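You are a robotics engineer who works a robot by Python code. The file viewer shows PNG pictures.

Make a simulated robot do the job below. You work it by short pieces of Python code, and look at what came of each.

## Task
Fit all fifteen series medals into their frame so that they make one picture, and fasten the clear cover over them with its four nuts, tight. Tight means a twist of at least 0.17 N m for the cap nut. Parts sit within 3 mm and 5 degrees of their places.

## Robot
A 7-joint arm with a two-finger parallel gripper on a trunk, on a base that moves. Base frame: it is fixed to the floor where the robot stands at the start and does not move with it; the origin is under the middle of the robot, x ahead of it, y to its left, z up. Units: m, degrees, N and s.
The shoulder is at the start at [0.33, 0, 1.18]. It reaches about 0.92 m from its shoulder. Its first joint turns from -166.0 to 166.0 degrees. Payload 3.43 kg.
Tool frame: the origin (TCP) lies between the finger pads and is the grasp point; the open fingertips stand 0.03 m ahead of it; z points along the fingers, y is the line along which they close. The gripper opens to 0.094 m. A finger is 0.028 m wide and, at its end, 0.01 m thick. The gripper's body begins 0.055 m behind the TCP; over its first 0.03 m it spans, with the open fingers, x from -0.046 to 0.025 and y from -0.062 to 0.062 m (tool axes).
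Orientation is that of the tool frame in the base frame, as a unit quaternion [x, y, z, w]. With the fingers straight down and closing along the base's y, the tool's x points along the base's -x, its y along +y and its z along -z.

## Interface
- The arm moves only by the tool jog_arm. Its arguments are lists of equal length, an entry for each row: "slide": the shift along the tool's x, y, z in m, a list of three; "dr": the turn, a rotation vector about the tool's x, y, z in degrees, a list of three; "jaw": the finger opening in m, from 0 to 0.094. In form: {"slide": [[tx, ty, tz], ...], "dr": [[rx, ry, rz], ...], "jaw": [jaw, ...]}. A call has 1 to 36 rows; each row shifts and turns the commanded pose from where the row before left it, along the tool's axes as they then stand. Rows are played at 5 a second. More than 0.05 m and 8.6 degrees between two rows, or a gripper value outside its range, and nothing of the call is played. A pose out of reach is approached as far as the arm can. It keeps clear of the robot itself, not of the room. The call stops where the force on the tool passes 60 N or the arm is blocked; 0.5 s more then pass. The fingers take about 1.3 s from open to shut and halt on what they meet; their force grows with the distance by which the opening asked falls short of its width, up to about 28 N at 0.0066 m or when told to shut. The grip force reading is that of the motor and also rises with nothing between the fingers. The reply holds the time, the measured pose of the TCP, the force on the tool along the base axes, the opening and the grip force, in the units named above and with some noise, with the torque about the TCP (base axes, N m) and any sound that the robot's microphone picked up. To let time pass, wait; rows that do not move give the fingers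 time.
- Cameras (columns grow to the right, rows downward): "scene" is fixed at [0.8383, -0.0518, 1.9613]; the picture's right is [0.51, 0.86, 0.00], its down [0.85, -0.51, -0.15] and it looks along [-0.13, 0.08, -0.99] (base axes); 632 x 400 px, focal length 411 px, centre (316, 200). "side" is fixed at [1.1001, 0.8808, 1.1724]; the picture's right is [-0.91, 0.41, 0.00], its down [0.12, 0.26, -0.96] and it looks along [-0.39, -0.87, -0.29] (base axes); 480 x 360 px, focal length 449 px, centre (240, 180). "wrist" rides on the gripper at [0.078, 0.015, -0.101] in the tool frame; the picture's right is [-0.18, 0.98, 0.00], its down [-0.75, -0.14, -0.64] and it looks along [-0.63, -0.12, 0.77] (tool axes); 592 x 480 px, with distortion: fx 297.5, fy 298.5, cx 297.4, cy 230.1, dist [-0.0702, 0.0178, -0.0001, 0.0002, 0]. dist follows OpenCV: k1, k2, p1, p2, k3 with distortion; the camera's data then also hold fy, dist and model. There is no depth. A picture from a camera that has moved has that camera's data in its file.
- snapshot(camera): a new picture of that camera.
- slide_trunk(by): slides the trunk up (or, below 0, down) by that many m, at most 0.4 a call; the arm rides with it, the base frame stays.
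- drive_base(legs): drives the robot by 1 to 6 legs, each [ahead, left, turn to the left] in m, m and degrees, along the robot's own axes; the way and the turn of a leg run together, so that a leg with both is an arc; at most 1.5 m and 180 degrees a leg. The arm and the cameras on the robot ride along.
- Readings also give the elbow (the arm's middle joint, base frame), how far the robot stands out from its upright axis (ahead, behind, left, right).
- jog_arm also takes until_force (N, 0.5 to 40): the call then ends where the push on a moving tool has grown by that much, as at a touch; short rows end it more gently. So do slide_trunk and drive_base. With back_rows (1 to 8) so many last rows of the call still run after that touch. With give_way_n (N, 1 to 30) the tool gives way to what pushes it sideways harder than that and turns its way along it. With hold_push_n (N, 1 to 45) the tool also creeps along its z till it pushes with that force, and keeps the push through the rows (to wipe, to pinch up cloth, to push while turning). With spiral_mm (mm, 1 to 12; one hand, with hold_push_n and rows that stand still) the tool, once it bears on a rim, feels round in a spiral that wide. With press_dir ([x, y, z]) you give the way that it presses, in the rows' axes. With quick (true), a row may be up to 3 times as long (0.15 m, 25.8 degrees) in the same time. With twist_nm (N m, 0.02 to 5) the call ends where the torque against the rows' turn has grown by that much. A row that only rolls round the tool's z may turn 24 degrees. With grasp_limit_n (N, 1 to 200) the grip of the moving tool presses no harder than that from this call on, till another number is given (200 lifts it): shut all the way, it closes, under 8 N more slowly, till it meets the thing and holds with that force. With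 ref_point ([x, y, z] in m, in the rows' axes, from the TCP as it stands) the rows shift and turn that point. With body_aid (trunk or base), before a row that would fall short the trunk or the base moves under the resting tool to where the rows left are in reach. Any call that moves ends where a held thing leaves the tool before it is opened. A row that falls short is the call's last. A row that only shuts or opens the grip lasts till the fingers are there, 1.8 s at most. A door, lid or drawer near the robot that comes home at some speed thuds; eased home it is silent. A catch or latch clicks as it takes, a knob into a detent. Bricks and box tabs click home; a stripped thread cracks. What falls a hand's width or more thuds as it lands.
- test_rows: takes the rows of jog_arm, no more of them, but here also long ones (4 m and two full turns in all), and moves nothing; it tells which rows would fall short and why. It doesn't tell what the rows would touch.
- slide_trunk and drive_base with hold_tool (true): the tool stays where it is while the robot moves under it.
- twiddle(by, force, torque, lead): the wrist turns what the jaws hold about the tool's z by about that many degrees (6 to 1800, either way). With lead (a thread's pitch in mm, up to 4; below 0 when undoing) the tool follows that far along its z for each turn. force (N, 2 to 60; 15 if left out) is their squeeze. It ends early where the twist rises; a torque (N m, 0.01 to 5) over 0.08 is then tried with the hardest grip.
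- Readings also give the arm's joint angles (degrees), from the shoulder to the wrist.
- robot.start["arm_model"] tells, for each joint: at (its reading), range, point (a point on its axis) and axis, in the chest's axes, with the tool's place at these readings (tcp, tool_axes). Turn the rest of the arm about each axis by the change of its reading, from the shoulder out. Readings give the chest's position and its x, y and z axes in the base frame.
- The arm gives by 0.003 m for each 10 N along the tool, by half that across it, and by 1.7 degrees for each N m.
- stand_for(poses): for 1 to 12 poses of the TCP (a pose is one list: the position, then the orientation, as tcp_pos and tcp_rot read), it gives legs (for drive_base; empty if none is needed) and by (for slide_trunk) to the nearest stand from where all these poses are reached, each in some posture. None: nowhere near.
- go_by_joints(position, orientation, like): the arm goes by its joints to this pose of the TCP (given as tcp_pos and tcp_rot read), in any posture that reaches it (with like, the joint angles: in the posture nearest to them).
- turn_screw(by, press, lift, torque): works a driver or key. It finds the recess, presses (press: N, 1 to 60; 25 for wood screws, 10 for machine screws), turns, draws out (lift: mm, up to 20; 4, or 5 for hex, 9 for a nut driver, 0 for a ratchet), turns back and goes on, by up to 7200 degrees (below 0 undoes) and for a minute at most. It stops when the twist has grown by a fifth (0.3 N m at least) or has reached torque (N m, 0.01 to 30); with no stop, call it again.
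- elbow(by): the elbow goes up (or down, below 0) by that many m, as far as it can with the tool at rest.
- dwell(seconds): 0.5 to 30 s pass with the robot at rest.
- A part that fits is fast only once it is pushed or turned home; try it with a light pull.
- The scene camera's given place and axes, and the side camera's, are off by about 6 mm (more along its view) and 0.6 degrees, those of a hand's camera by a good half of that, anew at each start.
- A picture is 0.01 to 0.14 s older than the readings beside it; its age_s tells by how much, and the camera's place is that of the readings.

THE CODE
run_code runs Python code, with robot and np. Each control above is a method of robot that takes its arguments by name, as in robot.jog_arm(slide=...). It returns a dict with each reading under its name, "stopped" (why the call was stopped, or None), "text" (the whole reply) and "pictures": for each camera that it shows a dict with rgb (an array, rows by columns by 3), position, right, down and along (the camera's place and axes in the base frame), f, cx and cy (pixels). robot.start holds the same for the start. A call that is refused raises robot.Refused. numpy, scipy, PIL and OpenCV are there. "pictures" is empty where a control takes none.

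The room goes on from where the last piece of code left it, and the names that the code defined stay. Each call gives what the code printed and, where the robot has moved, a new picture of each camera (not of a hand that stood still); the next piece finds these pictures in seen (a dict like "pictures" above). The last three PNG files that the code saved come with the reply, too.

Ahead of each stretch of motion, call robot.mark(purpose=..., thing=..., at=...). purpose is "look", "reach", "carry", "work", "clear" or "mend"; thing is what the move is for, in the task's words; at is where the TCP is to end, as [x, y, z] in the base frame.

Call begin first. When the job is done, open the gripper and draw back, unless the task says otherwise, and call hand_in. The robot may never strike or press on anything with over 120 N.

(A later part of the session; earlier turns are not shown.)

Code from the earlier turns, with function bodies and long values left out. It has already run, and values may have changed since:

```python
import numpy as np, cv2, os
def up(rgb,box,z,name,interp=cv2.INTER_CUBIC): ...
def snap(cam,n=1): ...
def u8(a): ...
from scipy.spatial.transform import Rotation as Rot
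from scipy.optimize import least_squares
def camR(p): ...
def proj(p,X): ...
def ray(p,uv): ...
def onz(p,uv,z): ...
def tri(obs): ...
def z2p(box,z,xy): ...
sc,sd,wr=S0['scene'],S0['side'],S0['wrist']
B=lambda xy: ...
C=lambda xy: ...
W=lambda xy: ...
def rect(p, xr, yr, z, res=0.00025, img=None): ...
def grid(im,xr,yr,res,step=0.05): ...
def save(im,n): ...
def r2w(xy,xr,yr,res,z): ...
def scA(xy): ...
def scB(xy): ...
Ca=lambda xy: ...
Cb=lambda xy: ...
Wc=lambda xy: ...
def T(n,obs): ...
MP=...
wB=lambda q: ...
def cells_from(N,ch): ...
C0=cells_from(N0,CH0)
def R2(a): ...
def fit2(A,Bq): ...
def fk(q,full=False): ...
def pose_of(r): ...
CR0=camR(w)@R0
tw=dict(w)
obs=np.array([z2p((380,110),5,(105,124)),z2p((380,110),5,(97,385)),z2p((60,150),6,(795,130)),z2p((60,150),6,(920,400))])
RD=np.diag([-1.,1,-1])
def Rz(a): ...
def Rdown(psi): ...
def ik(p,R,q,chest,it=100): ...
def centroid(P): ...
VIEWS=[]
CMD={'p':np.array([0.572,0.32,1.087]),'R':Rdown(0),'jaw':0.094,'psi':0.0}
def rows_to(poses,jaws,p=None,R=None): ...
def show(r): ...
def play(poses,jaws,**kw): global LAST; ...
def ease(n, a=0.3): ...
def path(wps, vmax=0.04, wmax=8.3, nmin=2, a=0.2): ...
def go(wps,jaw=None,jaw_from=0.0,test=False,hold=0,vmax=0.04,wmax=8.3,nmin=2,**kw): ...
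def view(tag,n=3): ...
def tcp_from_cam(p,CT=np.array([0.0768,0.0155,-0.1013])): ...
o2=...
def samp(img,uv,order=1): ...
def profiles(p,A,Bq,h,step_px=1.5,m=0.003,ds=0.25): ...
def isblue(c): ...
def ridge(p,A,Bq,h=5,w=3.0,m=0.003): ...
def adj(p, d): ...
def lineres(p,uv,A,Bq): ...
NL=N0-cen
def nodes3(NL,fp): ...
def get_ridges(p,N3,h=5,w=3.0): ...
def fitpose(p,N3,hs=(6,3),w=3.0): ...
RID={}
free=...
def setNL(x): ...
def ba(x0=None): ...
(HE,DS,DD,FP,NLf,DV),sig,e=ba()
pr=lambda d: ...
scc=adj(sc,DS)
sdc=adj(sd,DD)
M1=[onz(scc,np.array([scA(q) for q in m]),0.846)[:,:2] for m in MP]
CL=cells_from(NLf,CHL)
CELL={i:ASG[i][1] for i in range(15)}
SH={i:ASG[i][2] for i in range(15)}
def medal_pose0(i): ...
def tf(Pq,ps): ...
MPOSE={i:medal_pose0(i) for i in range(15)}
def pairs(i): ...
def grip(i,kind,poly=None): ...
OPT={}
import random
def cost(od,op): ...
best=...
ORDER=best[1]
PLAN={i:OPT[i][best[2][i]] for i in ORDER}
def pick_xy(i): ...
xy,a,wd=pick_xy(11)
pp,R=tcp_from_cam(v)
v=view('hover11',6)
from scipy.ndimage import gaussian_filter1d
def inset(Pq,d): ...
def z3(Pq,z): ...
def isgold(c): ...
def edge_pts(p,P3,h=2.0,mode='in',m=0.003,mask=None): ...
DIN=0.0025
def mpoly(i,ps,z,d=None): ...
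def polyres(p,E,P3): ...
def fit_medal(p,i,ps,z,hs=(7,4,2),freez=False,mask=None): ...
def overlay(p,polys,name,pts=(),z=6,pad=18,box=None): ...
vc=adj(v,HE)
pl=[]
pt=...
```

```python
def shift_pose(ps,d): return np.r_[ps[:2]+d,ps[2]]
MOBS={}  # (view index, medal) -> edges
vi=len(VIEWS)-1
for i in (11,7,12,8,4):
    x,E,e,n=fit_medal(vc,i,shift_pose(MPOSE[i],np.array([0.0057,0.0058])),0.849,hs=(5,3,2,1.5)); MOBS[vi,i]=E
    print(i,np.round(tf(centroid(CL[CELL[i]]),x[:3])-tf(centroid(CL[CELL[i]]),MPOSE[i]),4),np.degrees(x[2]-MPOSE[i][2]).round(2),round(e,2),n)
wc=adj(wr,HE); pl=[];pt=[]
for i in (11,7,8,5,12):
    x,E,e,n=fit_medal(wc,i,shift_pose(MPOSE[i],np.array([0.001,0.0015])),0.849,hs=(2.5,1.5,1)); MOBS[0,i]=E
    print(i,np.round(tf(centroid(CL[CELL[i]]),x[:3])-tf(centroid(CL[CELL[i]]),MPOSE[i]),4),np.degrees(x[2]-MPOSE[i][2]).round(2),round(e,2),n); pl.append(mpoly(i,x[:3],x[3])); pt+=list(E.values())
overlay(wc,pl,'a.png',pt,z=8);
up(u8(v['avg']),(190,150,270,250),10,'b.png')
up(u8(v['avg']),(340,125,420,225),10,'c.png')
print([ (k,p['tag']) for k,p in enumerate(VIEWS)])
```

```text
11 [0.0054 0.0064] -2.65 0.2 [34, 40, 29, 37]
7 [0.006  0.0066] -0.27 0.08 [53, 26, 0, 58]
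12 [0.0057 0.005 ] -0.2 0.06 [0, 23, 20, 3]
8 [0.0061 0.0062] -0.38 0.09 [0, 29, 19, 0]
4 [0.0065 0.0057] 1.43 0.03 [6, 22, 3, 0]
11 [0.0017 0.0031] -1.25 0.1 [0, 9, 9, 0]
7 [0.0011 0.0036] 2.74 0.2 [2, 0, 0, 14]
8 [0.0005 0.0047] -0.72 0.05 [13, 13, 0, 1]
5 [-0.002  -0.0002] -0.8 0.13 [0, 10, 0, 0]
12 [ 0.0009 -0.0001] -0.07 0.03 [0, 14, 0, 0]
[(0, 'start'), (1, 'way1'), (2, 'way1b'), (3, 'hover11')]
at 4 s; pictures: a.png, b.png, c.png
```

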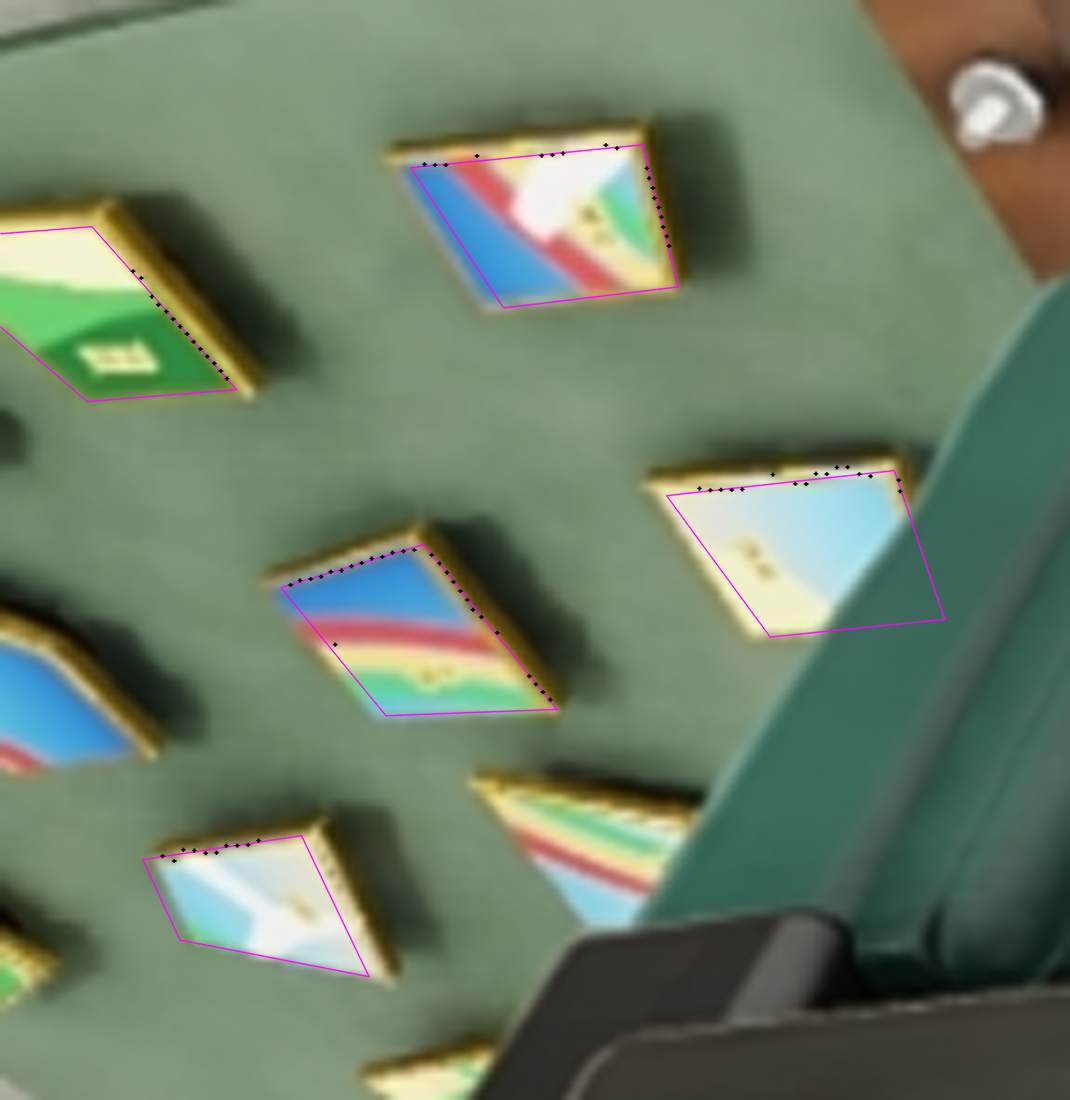

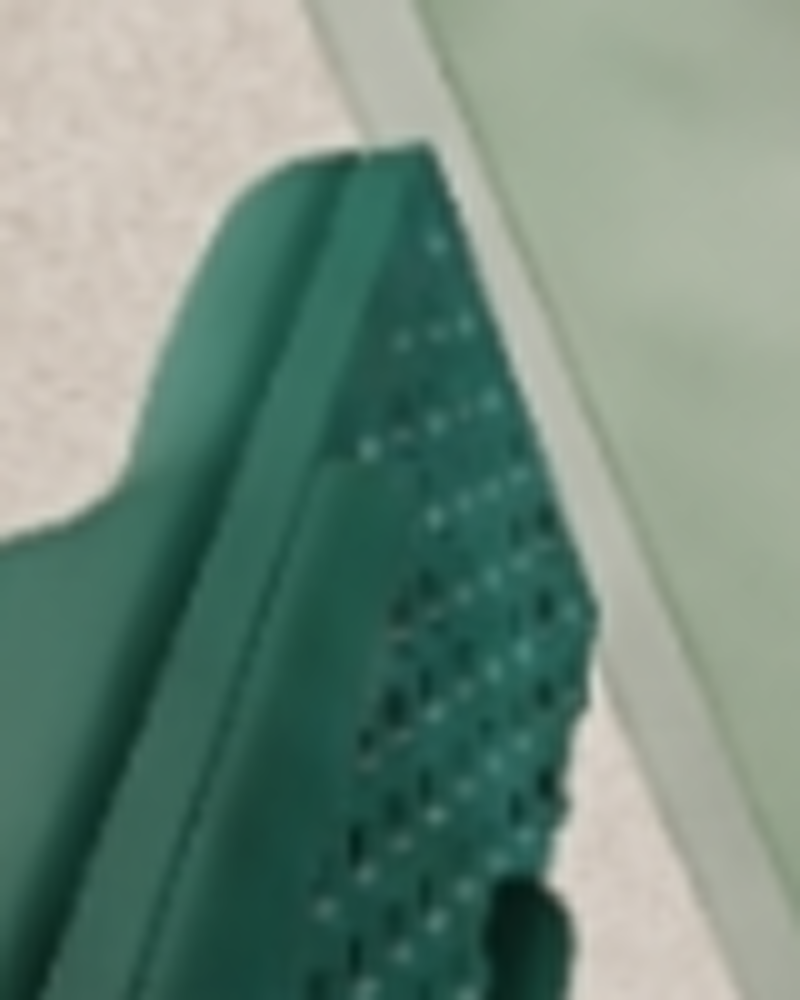

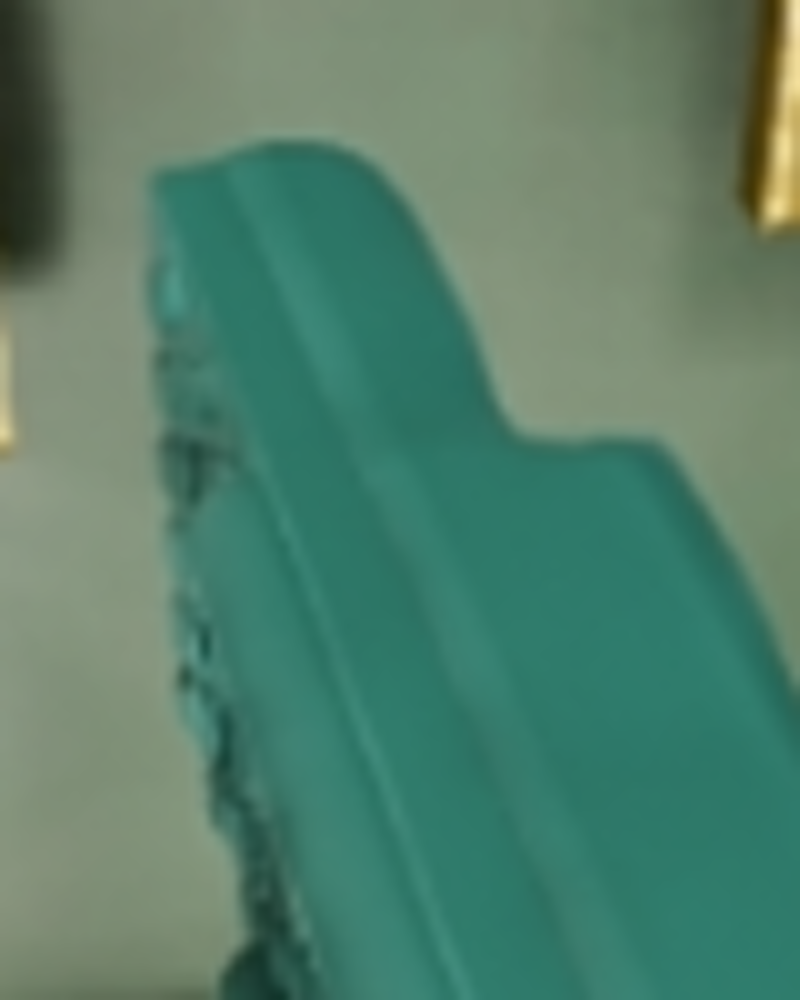

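```python
o3=np.array([z2p((340,125),10,(150,174)),z2p((340,125),10,(181,705)),z2p((190,150),10,(431,141)),z2p((190,150),10,(600,612))])
FOBS=[(0.094,obs),(0.06,o2),(0.054,o3)]
ROBS={0:RID['start'],2:RID['way1']}
SCM={i:np.roll(np.array([scA(q) for q in MP[i]]),-SH[i],0) for i in range(15)}
ST=dict(he=HE.copy(),ds=DS.copy(),dd=DD.copy(),fp=FP.copy(),nl=np.array([NLf[a] for a in free]),zm=np.array([0.847]),din=np.array([0.0025]),ch=np.array([0.018]),fing=np.array([0.03,0.001,0.014]),dsc=np.array([0.0]))
for i in range(15): ST['m%d'%i]=MPOSE[i].copy()
def cells_of(S_):
    c=S_['ch'][0]; return cells_from(setNL(S_['nl']),np.array([[0.075-c,0.125],[0.075,0.125-c],[0.075,-0.125+c],[0.075-c,-0.125]]))
VS=(0.0003,0.0007)
def blocks():
    Bk=[]
    for k,Rg in ROBS.items():
        def f(S_,k=k,Rg=Rg):
            p=adj(adj(VIEWS[k],S_['v%d'%k]),S_['he']); N3=nodes3(setNL(S_['nl']),S_['fp'])
            return np.concatenate([lineres(p,u,N3[sg[0]],N3[sg[1]]) for sg,u in Rg.items() if len(u)])/0.4
        Bk.append((f,['v%d'%k,'he','nl','fp'],'ridge%d'%k))
    for nm,cam,key in(('scene',sc,'ds'),('side',sd,'dd')):
        def f(S_,nm=nm,cam=cam,key=key):
            p=adj(cam,S_[key]); N3=nodes3(setNL(S_['nl']),S_['fp'])
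            return np.concatenate([lineres(p,u,N3[sg[0]],N3[sg[1]]) for sg,u in RID[nm].items() if len(u)])/0.3
        Bk.append((f,[key,'nl','fp'],nm))
    for (k,i),E in MOBS.items():
        def f(S_,k=k,i=i,E=E):
            p=adj(adj(VIEWS[k],S_['v%d'%k]),S_['he'])
            return polyres(p,E,z3(tf(inset(cells_of(S_)[CELL[i]],S_['din'][0]),S_['m%d'%i]),S_['zm'][0]))/0.7
        Bk.append((f,['v%d'%k,'he','nl','ch','din','zm','m%d'%i],'med%d_%d'%(k,i)))
    for i in range(15):
        def f(S_,i=i): return (proj(adj(sc,S_['ds']),z3(tf(inset(cells_of(S_)[CELL[i]],S_['dsc'][0]),S_['m%d'%i]),S_['zm'][0]-0.001))-SCM[i]).ravel()/0.45
        Bk.append((f,['ds','nl','ch','dsc','zm','m%d'%i],'scm%d'%i))
    def f(S_):
        zt,g,hw=S_['fing']; p=adj(tw,S_['he'])
        return np.concatenate([(proj(p,np.array([[hw,w_/2+g,zt],[-hw,w_/2+g,zt],[hw,-w_/2-g,zt],[-hw,-w_/2-g,zt]]))-o).ravel()/np.array([.4,.4,.8,1.5,.4,.4,.5,.8]) for w_,o in FOBS]+[[(hw-0.014)/0.0005,(zt-0.03)/0.003]])
    Bk.append((f,['fing','he'],'fing'))
    for key,sg in (('he',(0.0035,0.0065)),('ds',(0.006,0.01)),('dd',(0.006,0.01))):
        Bk.append((lambda S_,key=key,sg=sg:np.r_[S_[key][:3]/sg[0],S_[key][3:]/sg[1]],[key],'P'+key))
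    for k in sorted(set(ROBS)|{a for a,b in MOBS}):
        ST.setdefault('v%d'%k,np.zeros(6))
        Bk.append((lambda S_,k=k:np.r_[S_['v%d'%k][:3]/VS[0],S_['v%d'%k][3:]/VS[1]],['v%d'%k],'Pv%d'%k))
    Bk.append((lambda S_:np.r_[(S_['nl']-np.array([NL[a] for a in free]))/0.002],['nl'],'Pnl'))
    return Bk
def solve(Bk,S_,iters=8,fixed=()):
    keys=[k for k in S_ if any(k in b[1] for b in Bk) and k not in fixed]; off={};n=0
    for k in keys: off[k]=n; n+=len(S_[k])
    for it in range(iters):
        H=np.zeros((n,n)); g=np.zeros(n)
        for f,ks,nm in Bk:
            ks=[k for k in ks if k in off]; r0=f(S_)
            if len(r0)==0 or not ks: continue
            J=[];idx=[]
            for k in ks:
                for a in range(len(S_[k])):
                    old=S_[k][a]; S_[k][a]=old+1e-6; J.append((f(S_)-r0)/1e-6); S_[k][a]=old; idx.append(off[k]+a)
            J=np.array(J).T; w_=np.ones(len(r0)) if nm[0]=='P' or nm=='fing' else 1/(1+(r0/(1.0 if it>2 else 4))**2)
            H[np.ix_(idx,idx)]+=J.T@(J*w_[:,None]); g[idx]+=J.T@(r0*w_)
        H+=np.eye(n)*1e-3; dx=-np.linalg.solve(H,g)
        for k in keys: S_[k]=S_[k]+dx[off[k]:off[k]+len(S_[k])]
    Cv=np.sqrt(np.diag(np.linalg.inv(H)))
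    return {k:Cv[off[k]:off[k]+len(S_[k])] for k in keys}
def apply_state():
    global HE,FP,NLf,CL,DIN,ZM,scc,sdc
    HE=ST['he'];FP=ST['fp'];NLf=setNL(ST['nl']);CL=cells_of(ST);DIN=ST['din'][0];ZM=ST['zm'][0]
    for i in range(15): MPOSE[i]=ST['m%d'%i].copy()
    scc=adj(sc,ST['ds']); sdc=adj(sd,ST['dd'])
def report(Bk,sg):
    for k in ('he','ds','dd'): print(k,pr(ST[k]),'+-',pr(sg[k]))
    for k in ('fp','zm','din','ch','fing','dsc'): print(k,np.round(ST[k]*1000,2),'+-',np.round(sg[k]*1000,2))
    print({k:np.r_[pr(ST[k])].tolist() for k in ST if k[0]=='v'})
    print({nm:round(float(np.median(np.abs(f(ST)))),2) for f,ks,nm in Bk if nm[0]!='P' and nm[:3]!='scm' and len(f(ST))})
Bk=blocks(); sg=solve(Bk,ST); apply_state(); report(Bk,sg)
vc=adj(v,HE)
overlay(vc,[mpoly(i,MPOSE[i],ZM) for i in(11,7,12,8)]+[mpoly(i,MPOSE[i],ZM-0.001,0) for i in(11,7,12,8)],'a.png');
```

```text
he (array([-1.86,  2.12,  6.9 ]), array([0.05, 0.2 , 0.15])) +- (array([0.22, 1.35, 1.65]), array([0.11, 0.08, 0.08]))
ds (array([-0.65,  4.18,  4.5 ]), array([-0.05,  0.26, -0.55])) +- (array([4.54, 4.5 , 2.79]), array([0.23, 0.23, 0.1 ]))
dd (array([ 1.02, -1.31, -1.48]), array([ 0.02,  0.09, -0.02])) +- (array([2.65, 2.46, 2.63]), array([0.09, 0.16, 0.09]))
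fp [723.36 232.42   6.73 847.78] +- [0.57 0.55 3.14 2.2 ]
zm [847.57] +- [2.22]
din [2.71] +- [0.08]
ch [17.36] +- [0.72]
fing [26.4   0.86 13.67] +- [2.07 0.2  0.14]
dsc [-0.04] +- [0.14]
{'v0': [-0.42, -0.04, 0.27, 0.01, -0.03, -0.02], 'v2': [0.66, -0.1, -0.41, -0.0, 0.06, 0.01], 'v3': [-0.11, 0.24, 0.22, -0.02, -0.02, 0.0]}
{'ridge0': 0.19, 'ridge2': 0.11, 'scene': 0.33, 'side': 0.28, 'med3_11': 0.19, 'med3_7': 0.08, 'med3_12': 0.14, 'med3_8': 0.15, 'med3_4': 0.12, 'med0_11': 0.43, 'med0_7': 0.44, 'med0_8': 0.36, 'med0_5': 0.46, 'med0_12': 0.99, 'fing': 0.25}
at 4 s; pictures: a.png
```

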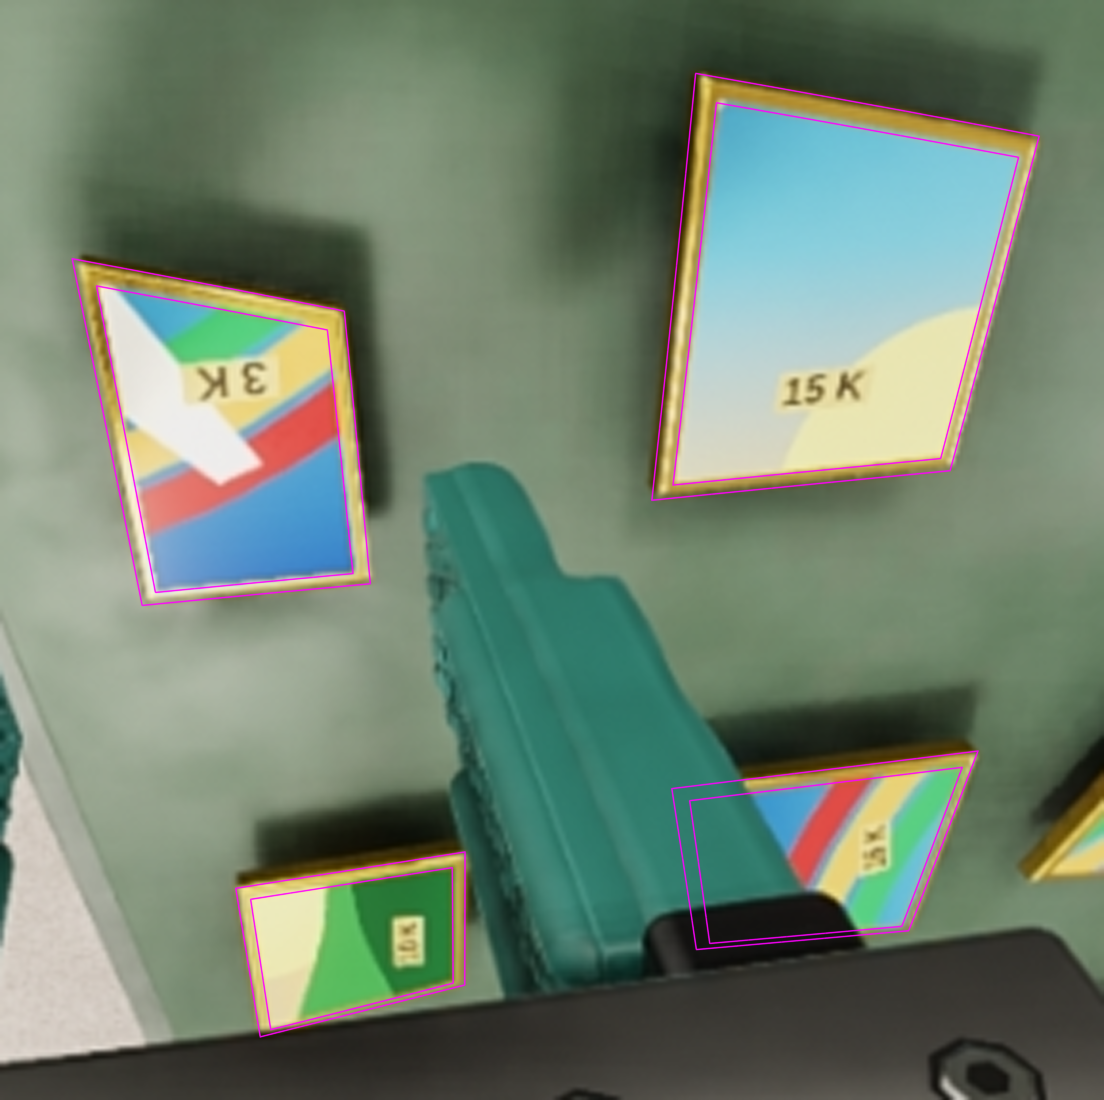

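```python
def edge_profile(p,i,j,z=None,ps=None,rng=(-0.004,0.006),t=(0.15,0.85)):
    ps=MPOSE[i] if ps is None else ps; z=ZM if z is None else z
    Pq=tf(CL[CELL[i]],ps); A,Bq=Pq[j],Pq[(j+1)%len(Pq)]; e=(Bq-A)/np.linalg.norm(Bq-A); n=np.array([-e[1],e[0]])
    if (A-centroid(Pq))@n<0: n=-n
    o=np.arange(rng[0],rng[1],0.0001); tt=np.linspace(*t,30)
    X=A+(Bq-A)*tt[:,None]; G=X[:,None]+n*o[None,:,None]
    uv=proj(p,z3(G.reshape(-1,2),z)).reshape(len(tt),len(o),2)
    tan=((p['position'][:2]-A)@n)/(p['position'][2]-z)
    return o,samp(p['avg'],uv,3).mean(0),tan
def plotp(L,name):
    im=np.full((180*len(L),1000,3),255,np.uint8)
    for k,(lab,(o,Pp,tan)) in enumerate(L):
        X=((o-o[0])/(o[-1]-o[0])*999).astype(int)
        for m in range(int(np.ceil(o[0]*1000)),int(o[-1]*1000)+1):
            x=int((m/1000-o[0])/(o[-1]-o[0])*999); cv2.line(im,(x,180*k),(x,180*k+179),(0,0,0) if m==0 else (210,210,210),1); cv2.putText(im,str(m),(x+2,180*k+175),0,0.4,(0,0,0))
        for c,col in enumerate([(255,0,0),(0,160,0),(0,0,255)]): cv2.polylines(im,[np.c_[X,180*k+179-Pp[:,c]*0.7].astype(np.int32)],False,col,1,cv2.LINE_AA)
        cv2.putText(im,'%s tan=%.2f'%(lab,tan),(760,180*k+20),0,0.6,(0,0,0)); cv2.line(im,(0,180*k),(999,180*k),(0,0,0),1)
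    save(im,name)
plotp([('m7 e%d'%j,edge_profile(vc,7,j)) for j in range(4)]+[('m4 e1',edge_profile(vc,4,1)),('m8 e1',edge_profile(vc,8,1,t=(0.55,0.9)))],'a.png')
plotp([('m11 e%d'%j,edge_profile(vc,11,j)) for j in range(4)]+[('m12 e1',edge_profile(vc,12,1))],'b.png')
```

```text
at 4 s; pictures: a.png, b.png
```

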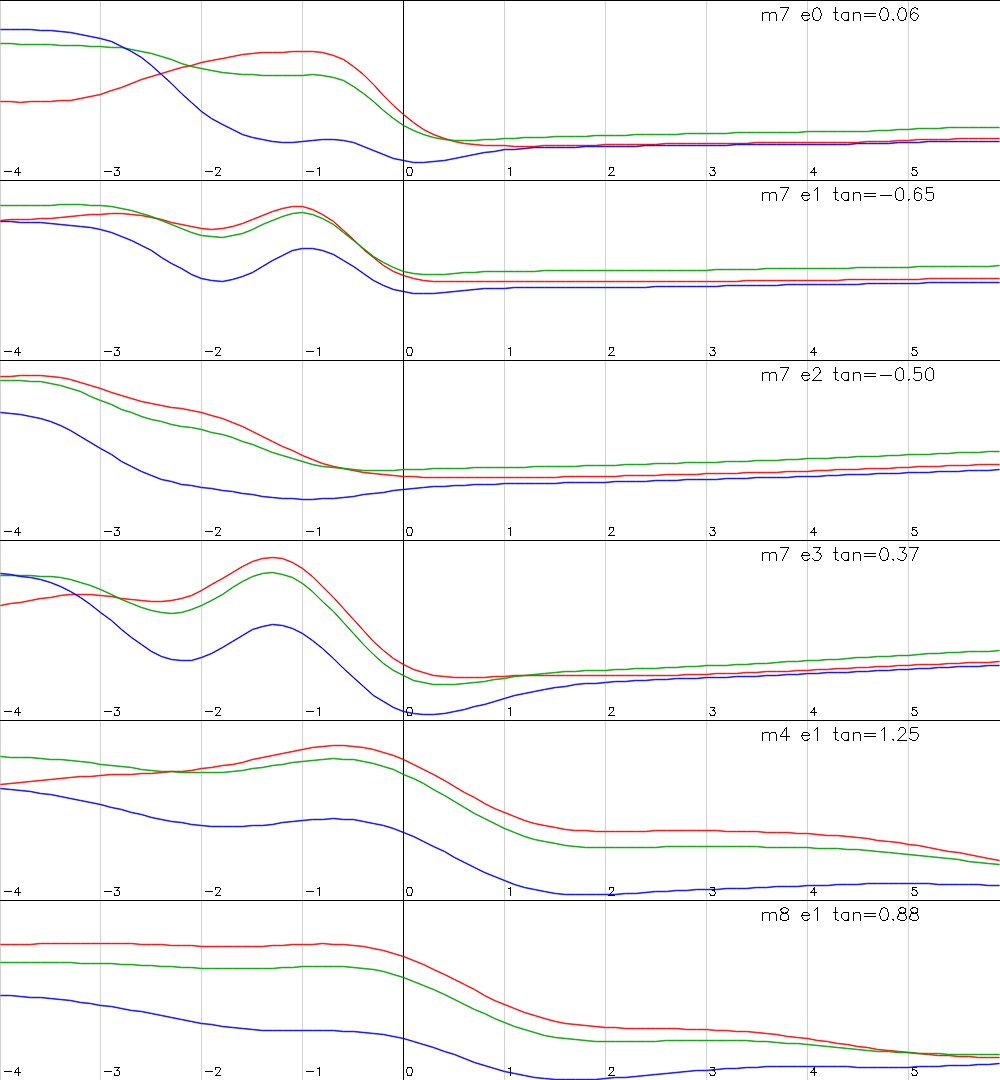

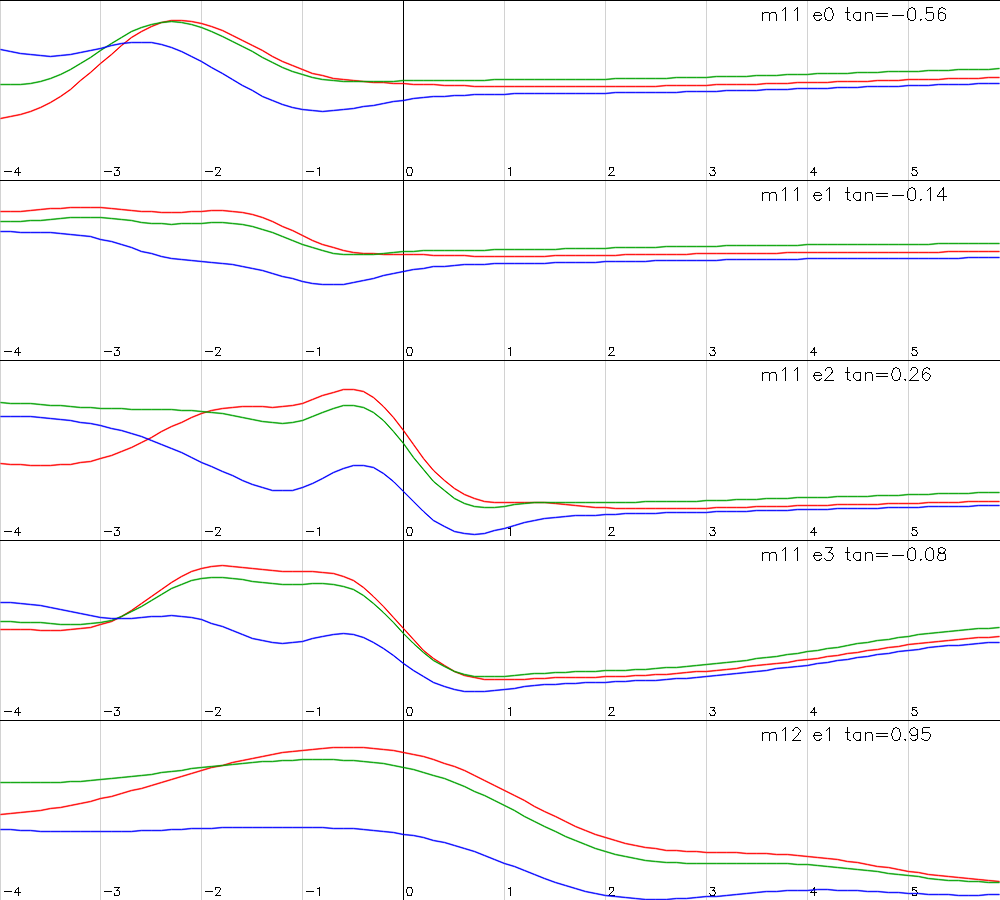

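```python
for k in [k for k in MOBS if k[0]==0]: del MOBS[k]
x,E,e,n=fit_medal(vc,11,MPOSE[11],ZM,hs=(2,1.5,1.2)); MOBS[3,11]=E; print(x,e,n); MPOSE[11]=x[:3]
CT=np.array([0.0768,0.0155,-0.1013])
def cur(p):
    pp,R=tcp_from_cam(p); return pp,R,np.degrees(Rot.from_matrix(R@CMD['R'].T).as_rotvec())
def err(p):
    pp,R,dr=cur(p); print('settled: dp',np.round((pp-CMD['p'])*1000,2),'dR',np.round(dr,2),'tcp',np.round(pp,4))
xy,a,wd=pick_xy(11); print(xy,a,wd)
ZT=ST['fing'][0]
zg=ZM-0.003+ZT
r=go([(np.r_[xy,zg],a)],vmax=0.015)
v=view('grasp11',4); err(v); vc=adj(v,HE)
x,E,e,n=fit_medal(vc,11,MPOSE[11],ZM,hs=(4,2,1.5),freez=True); print(np.round(x-np.r_[MPOSE[11],ZM],4),e,n)
overlay(vc,[mpoly(11,x[:3],x[3])],'a.png',E.values(),pad=45);
p=snap('side'); up(p['rgb'],(200,140,300,210),12,'b.png')
```

```text
[ 0.62927504  0.03645838 -1.71221418  0.84756821] 0.11594854783211962 [33, 34, 29, 38]
[ 0.67198355 -0.02056534] -95.00577375965375 0.03741192902894709
t 4.9 p [ 0.6726 -0.0215  0.8705] dp_mm [ 0.6 -0.9 -0.5] dR [-0.08 -0.08  0.22] F [0.2, 0.6, -0.7] T [-0.01, 0.01, -0.03] w 0.0538 g 0.1 q [-58.5, 74.5, 97.2, 120.7, -73.0, -91.9, 31.9] ch [0.3295, 0.0004, 1.1807] stop None
["joints allow a turn about the tool's z of: [90.0, -210.0]"]
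settled: dp [ 0.64 -1.25 -0.43] dR [-0.05 -0.07  0.18] tcp [ 0.6726 -0.0218  0.8705]
[-0.001  -0.0013  0.0021 -0.    ] 0.11467194507193249 [33, 28, 44, 42]
at 5 s; pictures: scene, wrist, side, a.png, b.png
```

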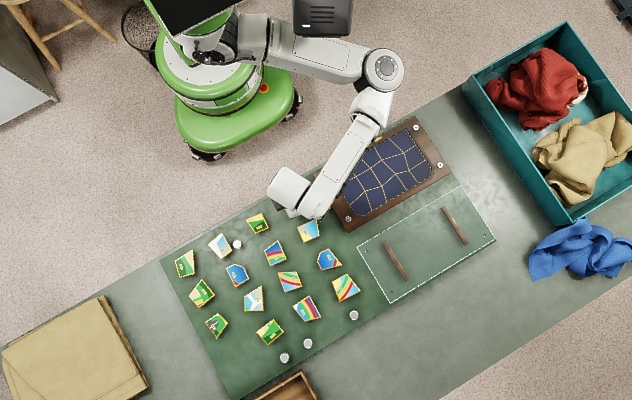

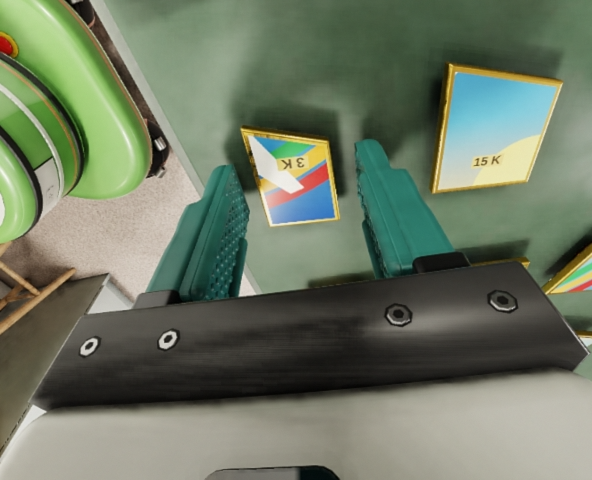

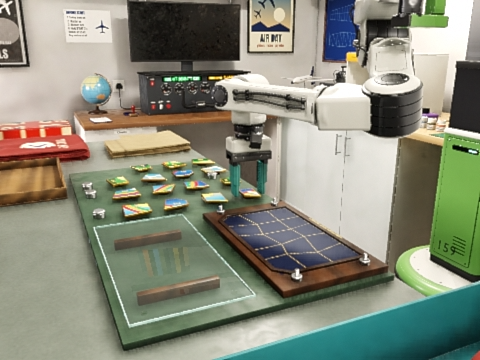

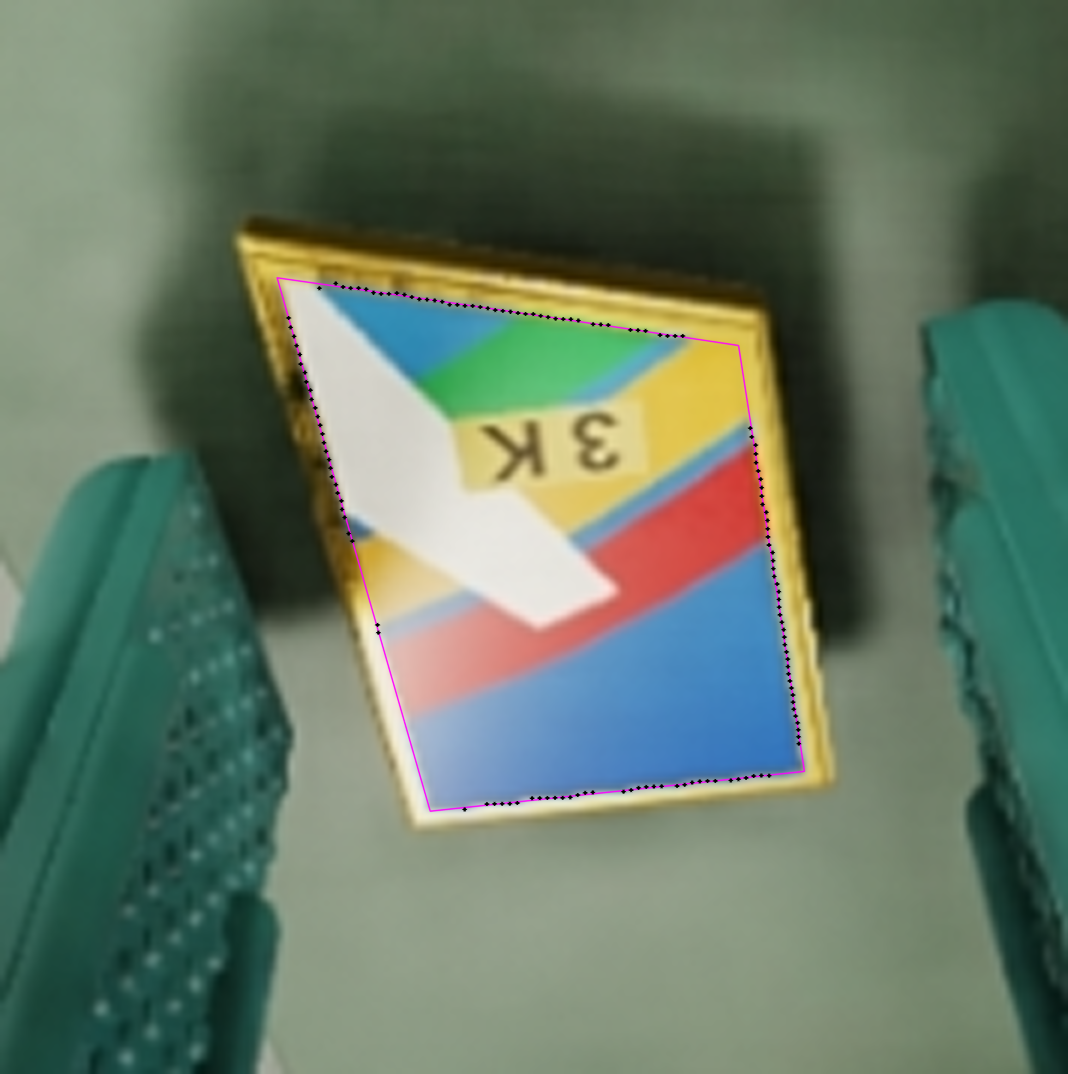

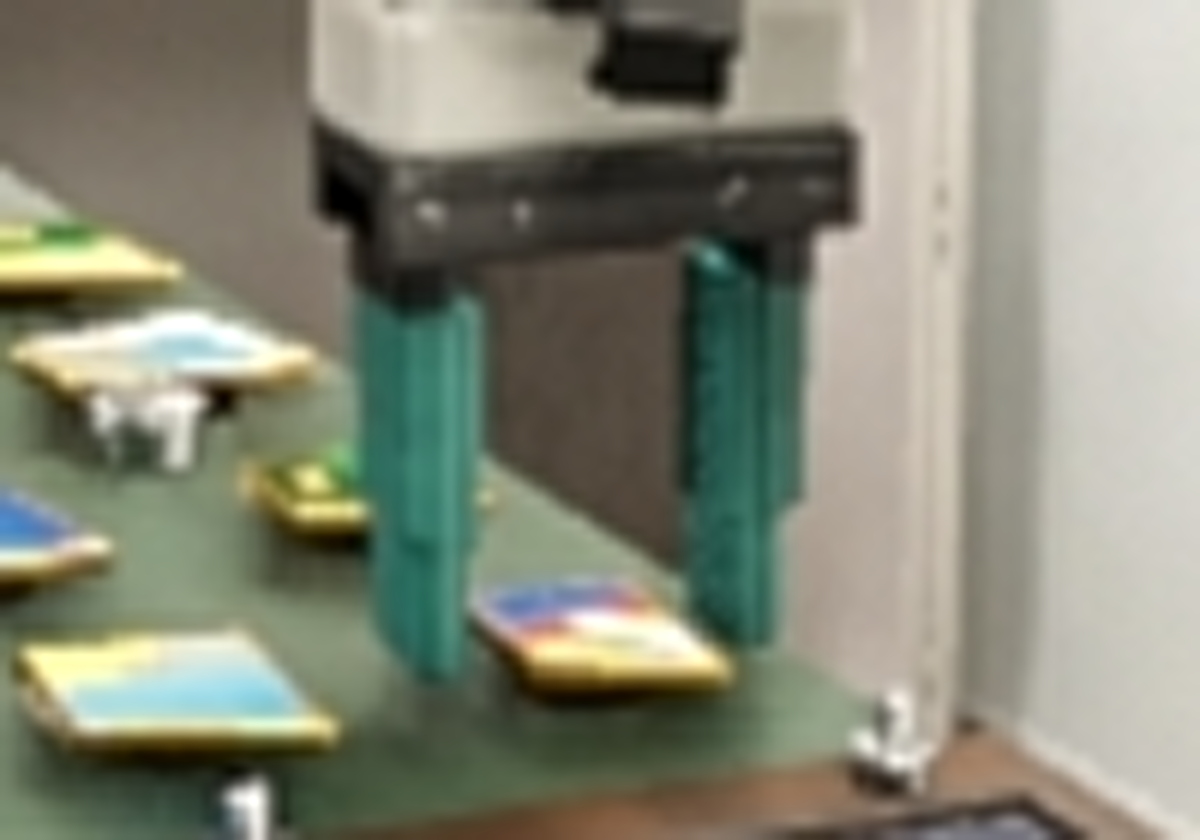

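```python
vi=len(VIEWS)-1; MOBS[vi,11]=E
x7,E7,e,n=fit_medal(vc,7,MPOSE[7],ZM,hs=(4,2,1.5),freez=True); print(np.round(x7-np.r_[MPOSE[7],ZM],4),e,n); MOBS[vi,7]=E7
def stay(n,jaw=None,**kw):
    j=CMD['jaw'] if jaw is None else jaw
    return play([(CMD['p'],CMD['R'])]*n,[j]*n,**kw)
r=stay(1,0.0,grasp_limit_n=12)
v=view('held11',4); err(v); vc=adj(v,HE)
x2,E,e,n=fit_medal(vc,11,x[:3],ZM,hs=(4,2,1.5),freez=True); print(np.round(x2-x,4),e,n)
overlay(vc,[mpoly(11,x2[:3],x2[3])],'a.png',E.values(),pad=45);
```

```text
[-0.0007 -0.0007 -0.0017  0.0002] 0.058195830355952737 [68, 31, 0, 68]
t 6.5 p [ 0.6723 -0.0214  0.871 ] dp_mm [ 0.3 -0.8  0. ] dR [-0.08 -0.08  0.22] F [-0.4, 0.0, -0.6] T [-0.02, -0.01, 0.0] w 0.036 g 10.7 q [-58.5, 74.5, 97.1, 120.7, -73.2, -91.9, 31.9] ch [0.3295, 0.0004, 1.1807] stop None
['mean force: [0.31, 0.07, -0.13]', "joints allow a turn about the tool's z of: [90.0, -210.0]"]
settled: dp [ 0.35 -1.19  0.12] dR [-0.07 -0.02  0.18] tcp [ 0.6723 -0.0218  0.8711]
[-0.0002 -0.0007  0.0164  0.0006] 0.1057704518573725 [37, 33, 44, 43]
at 7 s; pictures: scene, wrist, side, a.png
```

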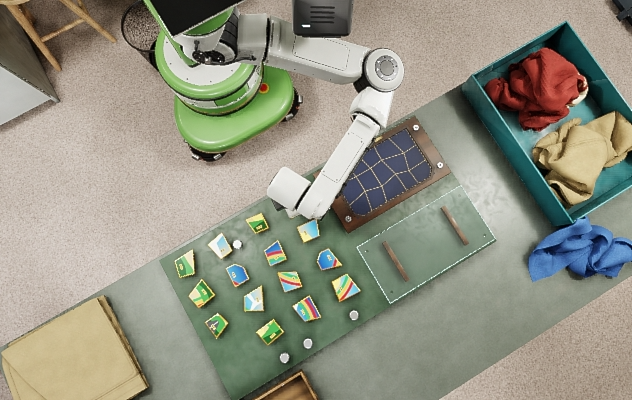

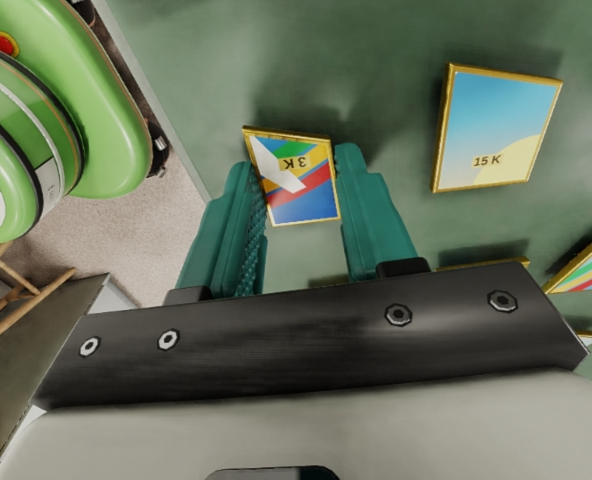

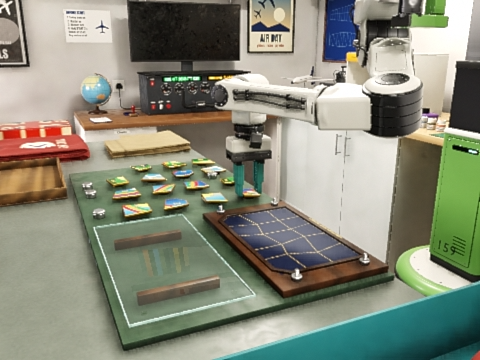

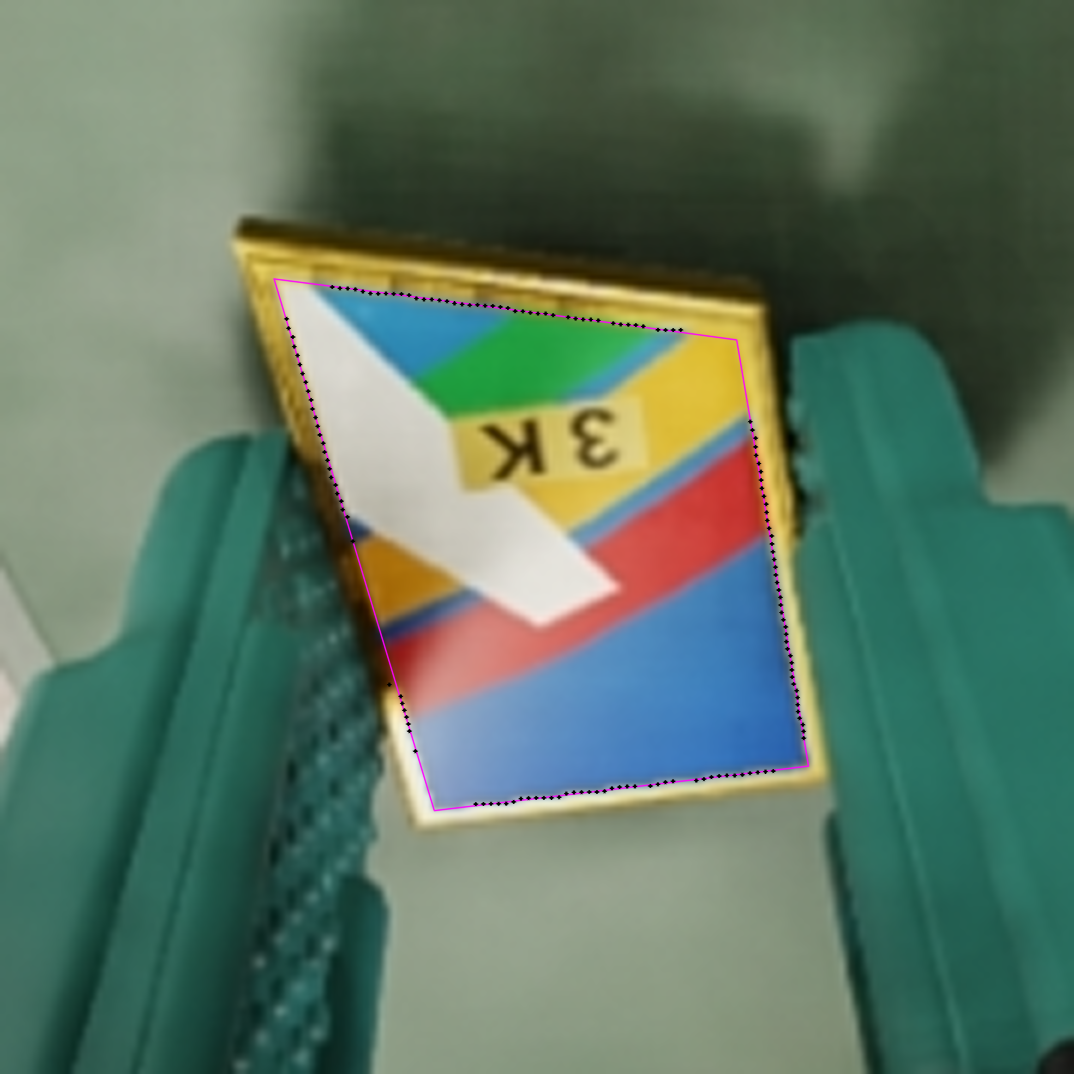

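```python
CT=np.array([0.0764,0.0156,-0.1012])
def tcp_from_cam(p):
    R=camR(p).T@CR0; return p['position']-R@CT,R
def handcam(p):
    q=dict(p); q['position']=RD@CT; q['right'],q['down'],q['along']=CR0@RD.T; return adj(q,HE)
def yaw(R): return np.degrees(np.arctan2((R@RD.T)[1,0],(R@RD.T)[0,0]))
def inhand_guess(p,ps):
    pp,R=tcp_from_cam(p); a=np.radians(yaw(R)); return np.r_[R2(-a)@(ps[:2]-pp[:2]),ps[2]-a]
def inhand(p,i,ps,z,hs=(3,2,1.5)):
    x,E,e,n=fit_medal(handcam(p),i,ps,z,hs=hs,freez=True); return x,E,e,n
def place_pose(i,H,target=None):
    t=FP[:3] if target is None else target
    a=t[2]-H[2]; psi=np.degrees(a); psi+=360*round((PLAN[i][2]-psi)/360)
    return t[:2]-R2(a)@H[:2],psi
H,E,e,n=inhand(v,11,inhand_guess(v,x2[:3]),-0.0229); print(H,e,n)
xy,psi=place_pose(11,H); print(xy,psi)
TH=0.005
zp=FP[3]+TH-H[3]; print(zp)
def carry(xy,psi,z,zt=0.93,**kw):
    p0=CMD['p']; a0=CMD['psi']; d=np.r_[xy,0]-np.r_[p0[:2],0]; L=np.linalg.norm(d)
    f1=min(0.25,0.035/L)
    w=[(p0+[0,0,0.014],a0),(np.r_[(p0+d*f1)[:2],zt-0.008],a0+(psi-a0)*f1*0.7),(np.r_[(p0+d*0.5)[:2],zt+0.01],(a0+psi)/2),(np.r_[(p0+d*(1-f1))[:2],zt-0.004],psi-(psi-a0)*f1*0.5),(np.r_[xy,z+0.013],psi),(np.r_[xy,z],psi)]
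    return go(w,**kw)
robot.mark(purpose='carry',thing='medal 11 (top row, second cell)',at=[float(xy[0]),float(xy[1]),float(zp)])
r=carry(xy,psi,zp+0.011,vmax=0.035)
v=view('over11',4); err(v)
H2,E,e,n=inhand(v,11,H[:3],H[3]); print(np.round(H2-H,5),e,n)
up(u8(v['avg']),(100,20,500,300),3.5,'a.png')
```

```text
[-0.0518667  -0.04878716 -0.03824107 -0.02312087] 0.10675305450594474 [36, 32, 43, 43]
[0.77298066 0.28348891] 2.576903806226983
0.8758992548855872
t 10.3 p [0.7715 0.282  0.8889] dp_mm [-1.5 -1.5  2. ] dR [ 0.23 -0.11 -0.06] F [-0.4, -0.8, -0.4] T [0.01, -0.01, 0.01] w 0.036 g 9.9 q [-77.2, 75.6, 85.7, 83.8, -74.9, -92.4, -8.3] ch [0.3298, 0.0005, 1.1787] stop None
["joints allow a turn about the tool's z of: [170.0, -170.0]"]
settled: dp [-1.16 -1.35  0.39] dR [ 0.28 -0.11  0.  ] tcp [0.7718 0.2821 0.8873]
[-0.00043  0.00011 -0.00079  0.00057] 0.10664055929762303 [42, 32, 50, 19]
at 10 s; pictures: scene, wrist, side, a.png
```

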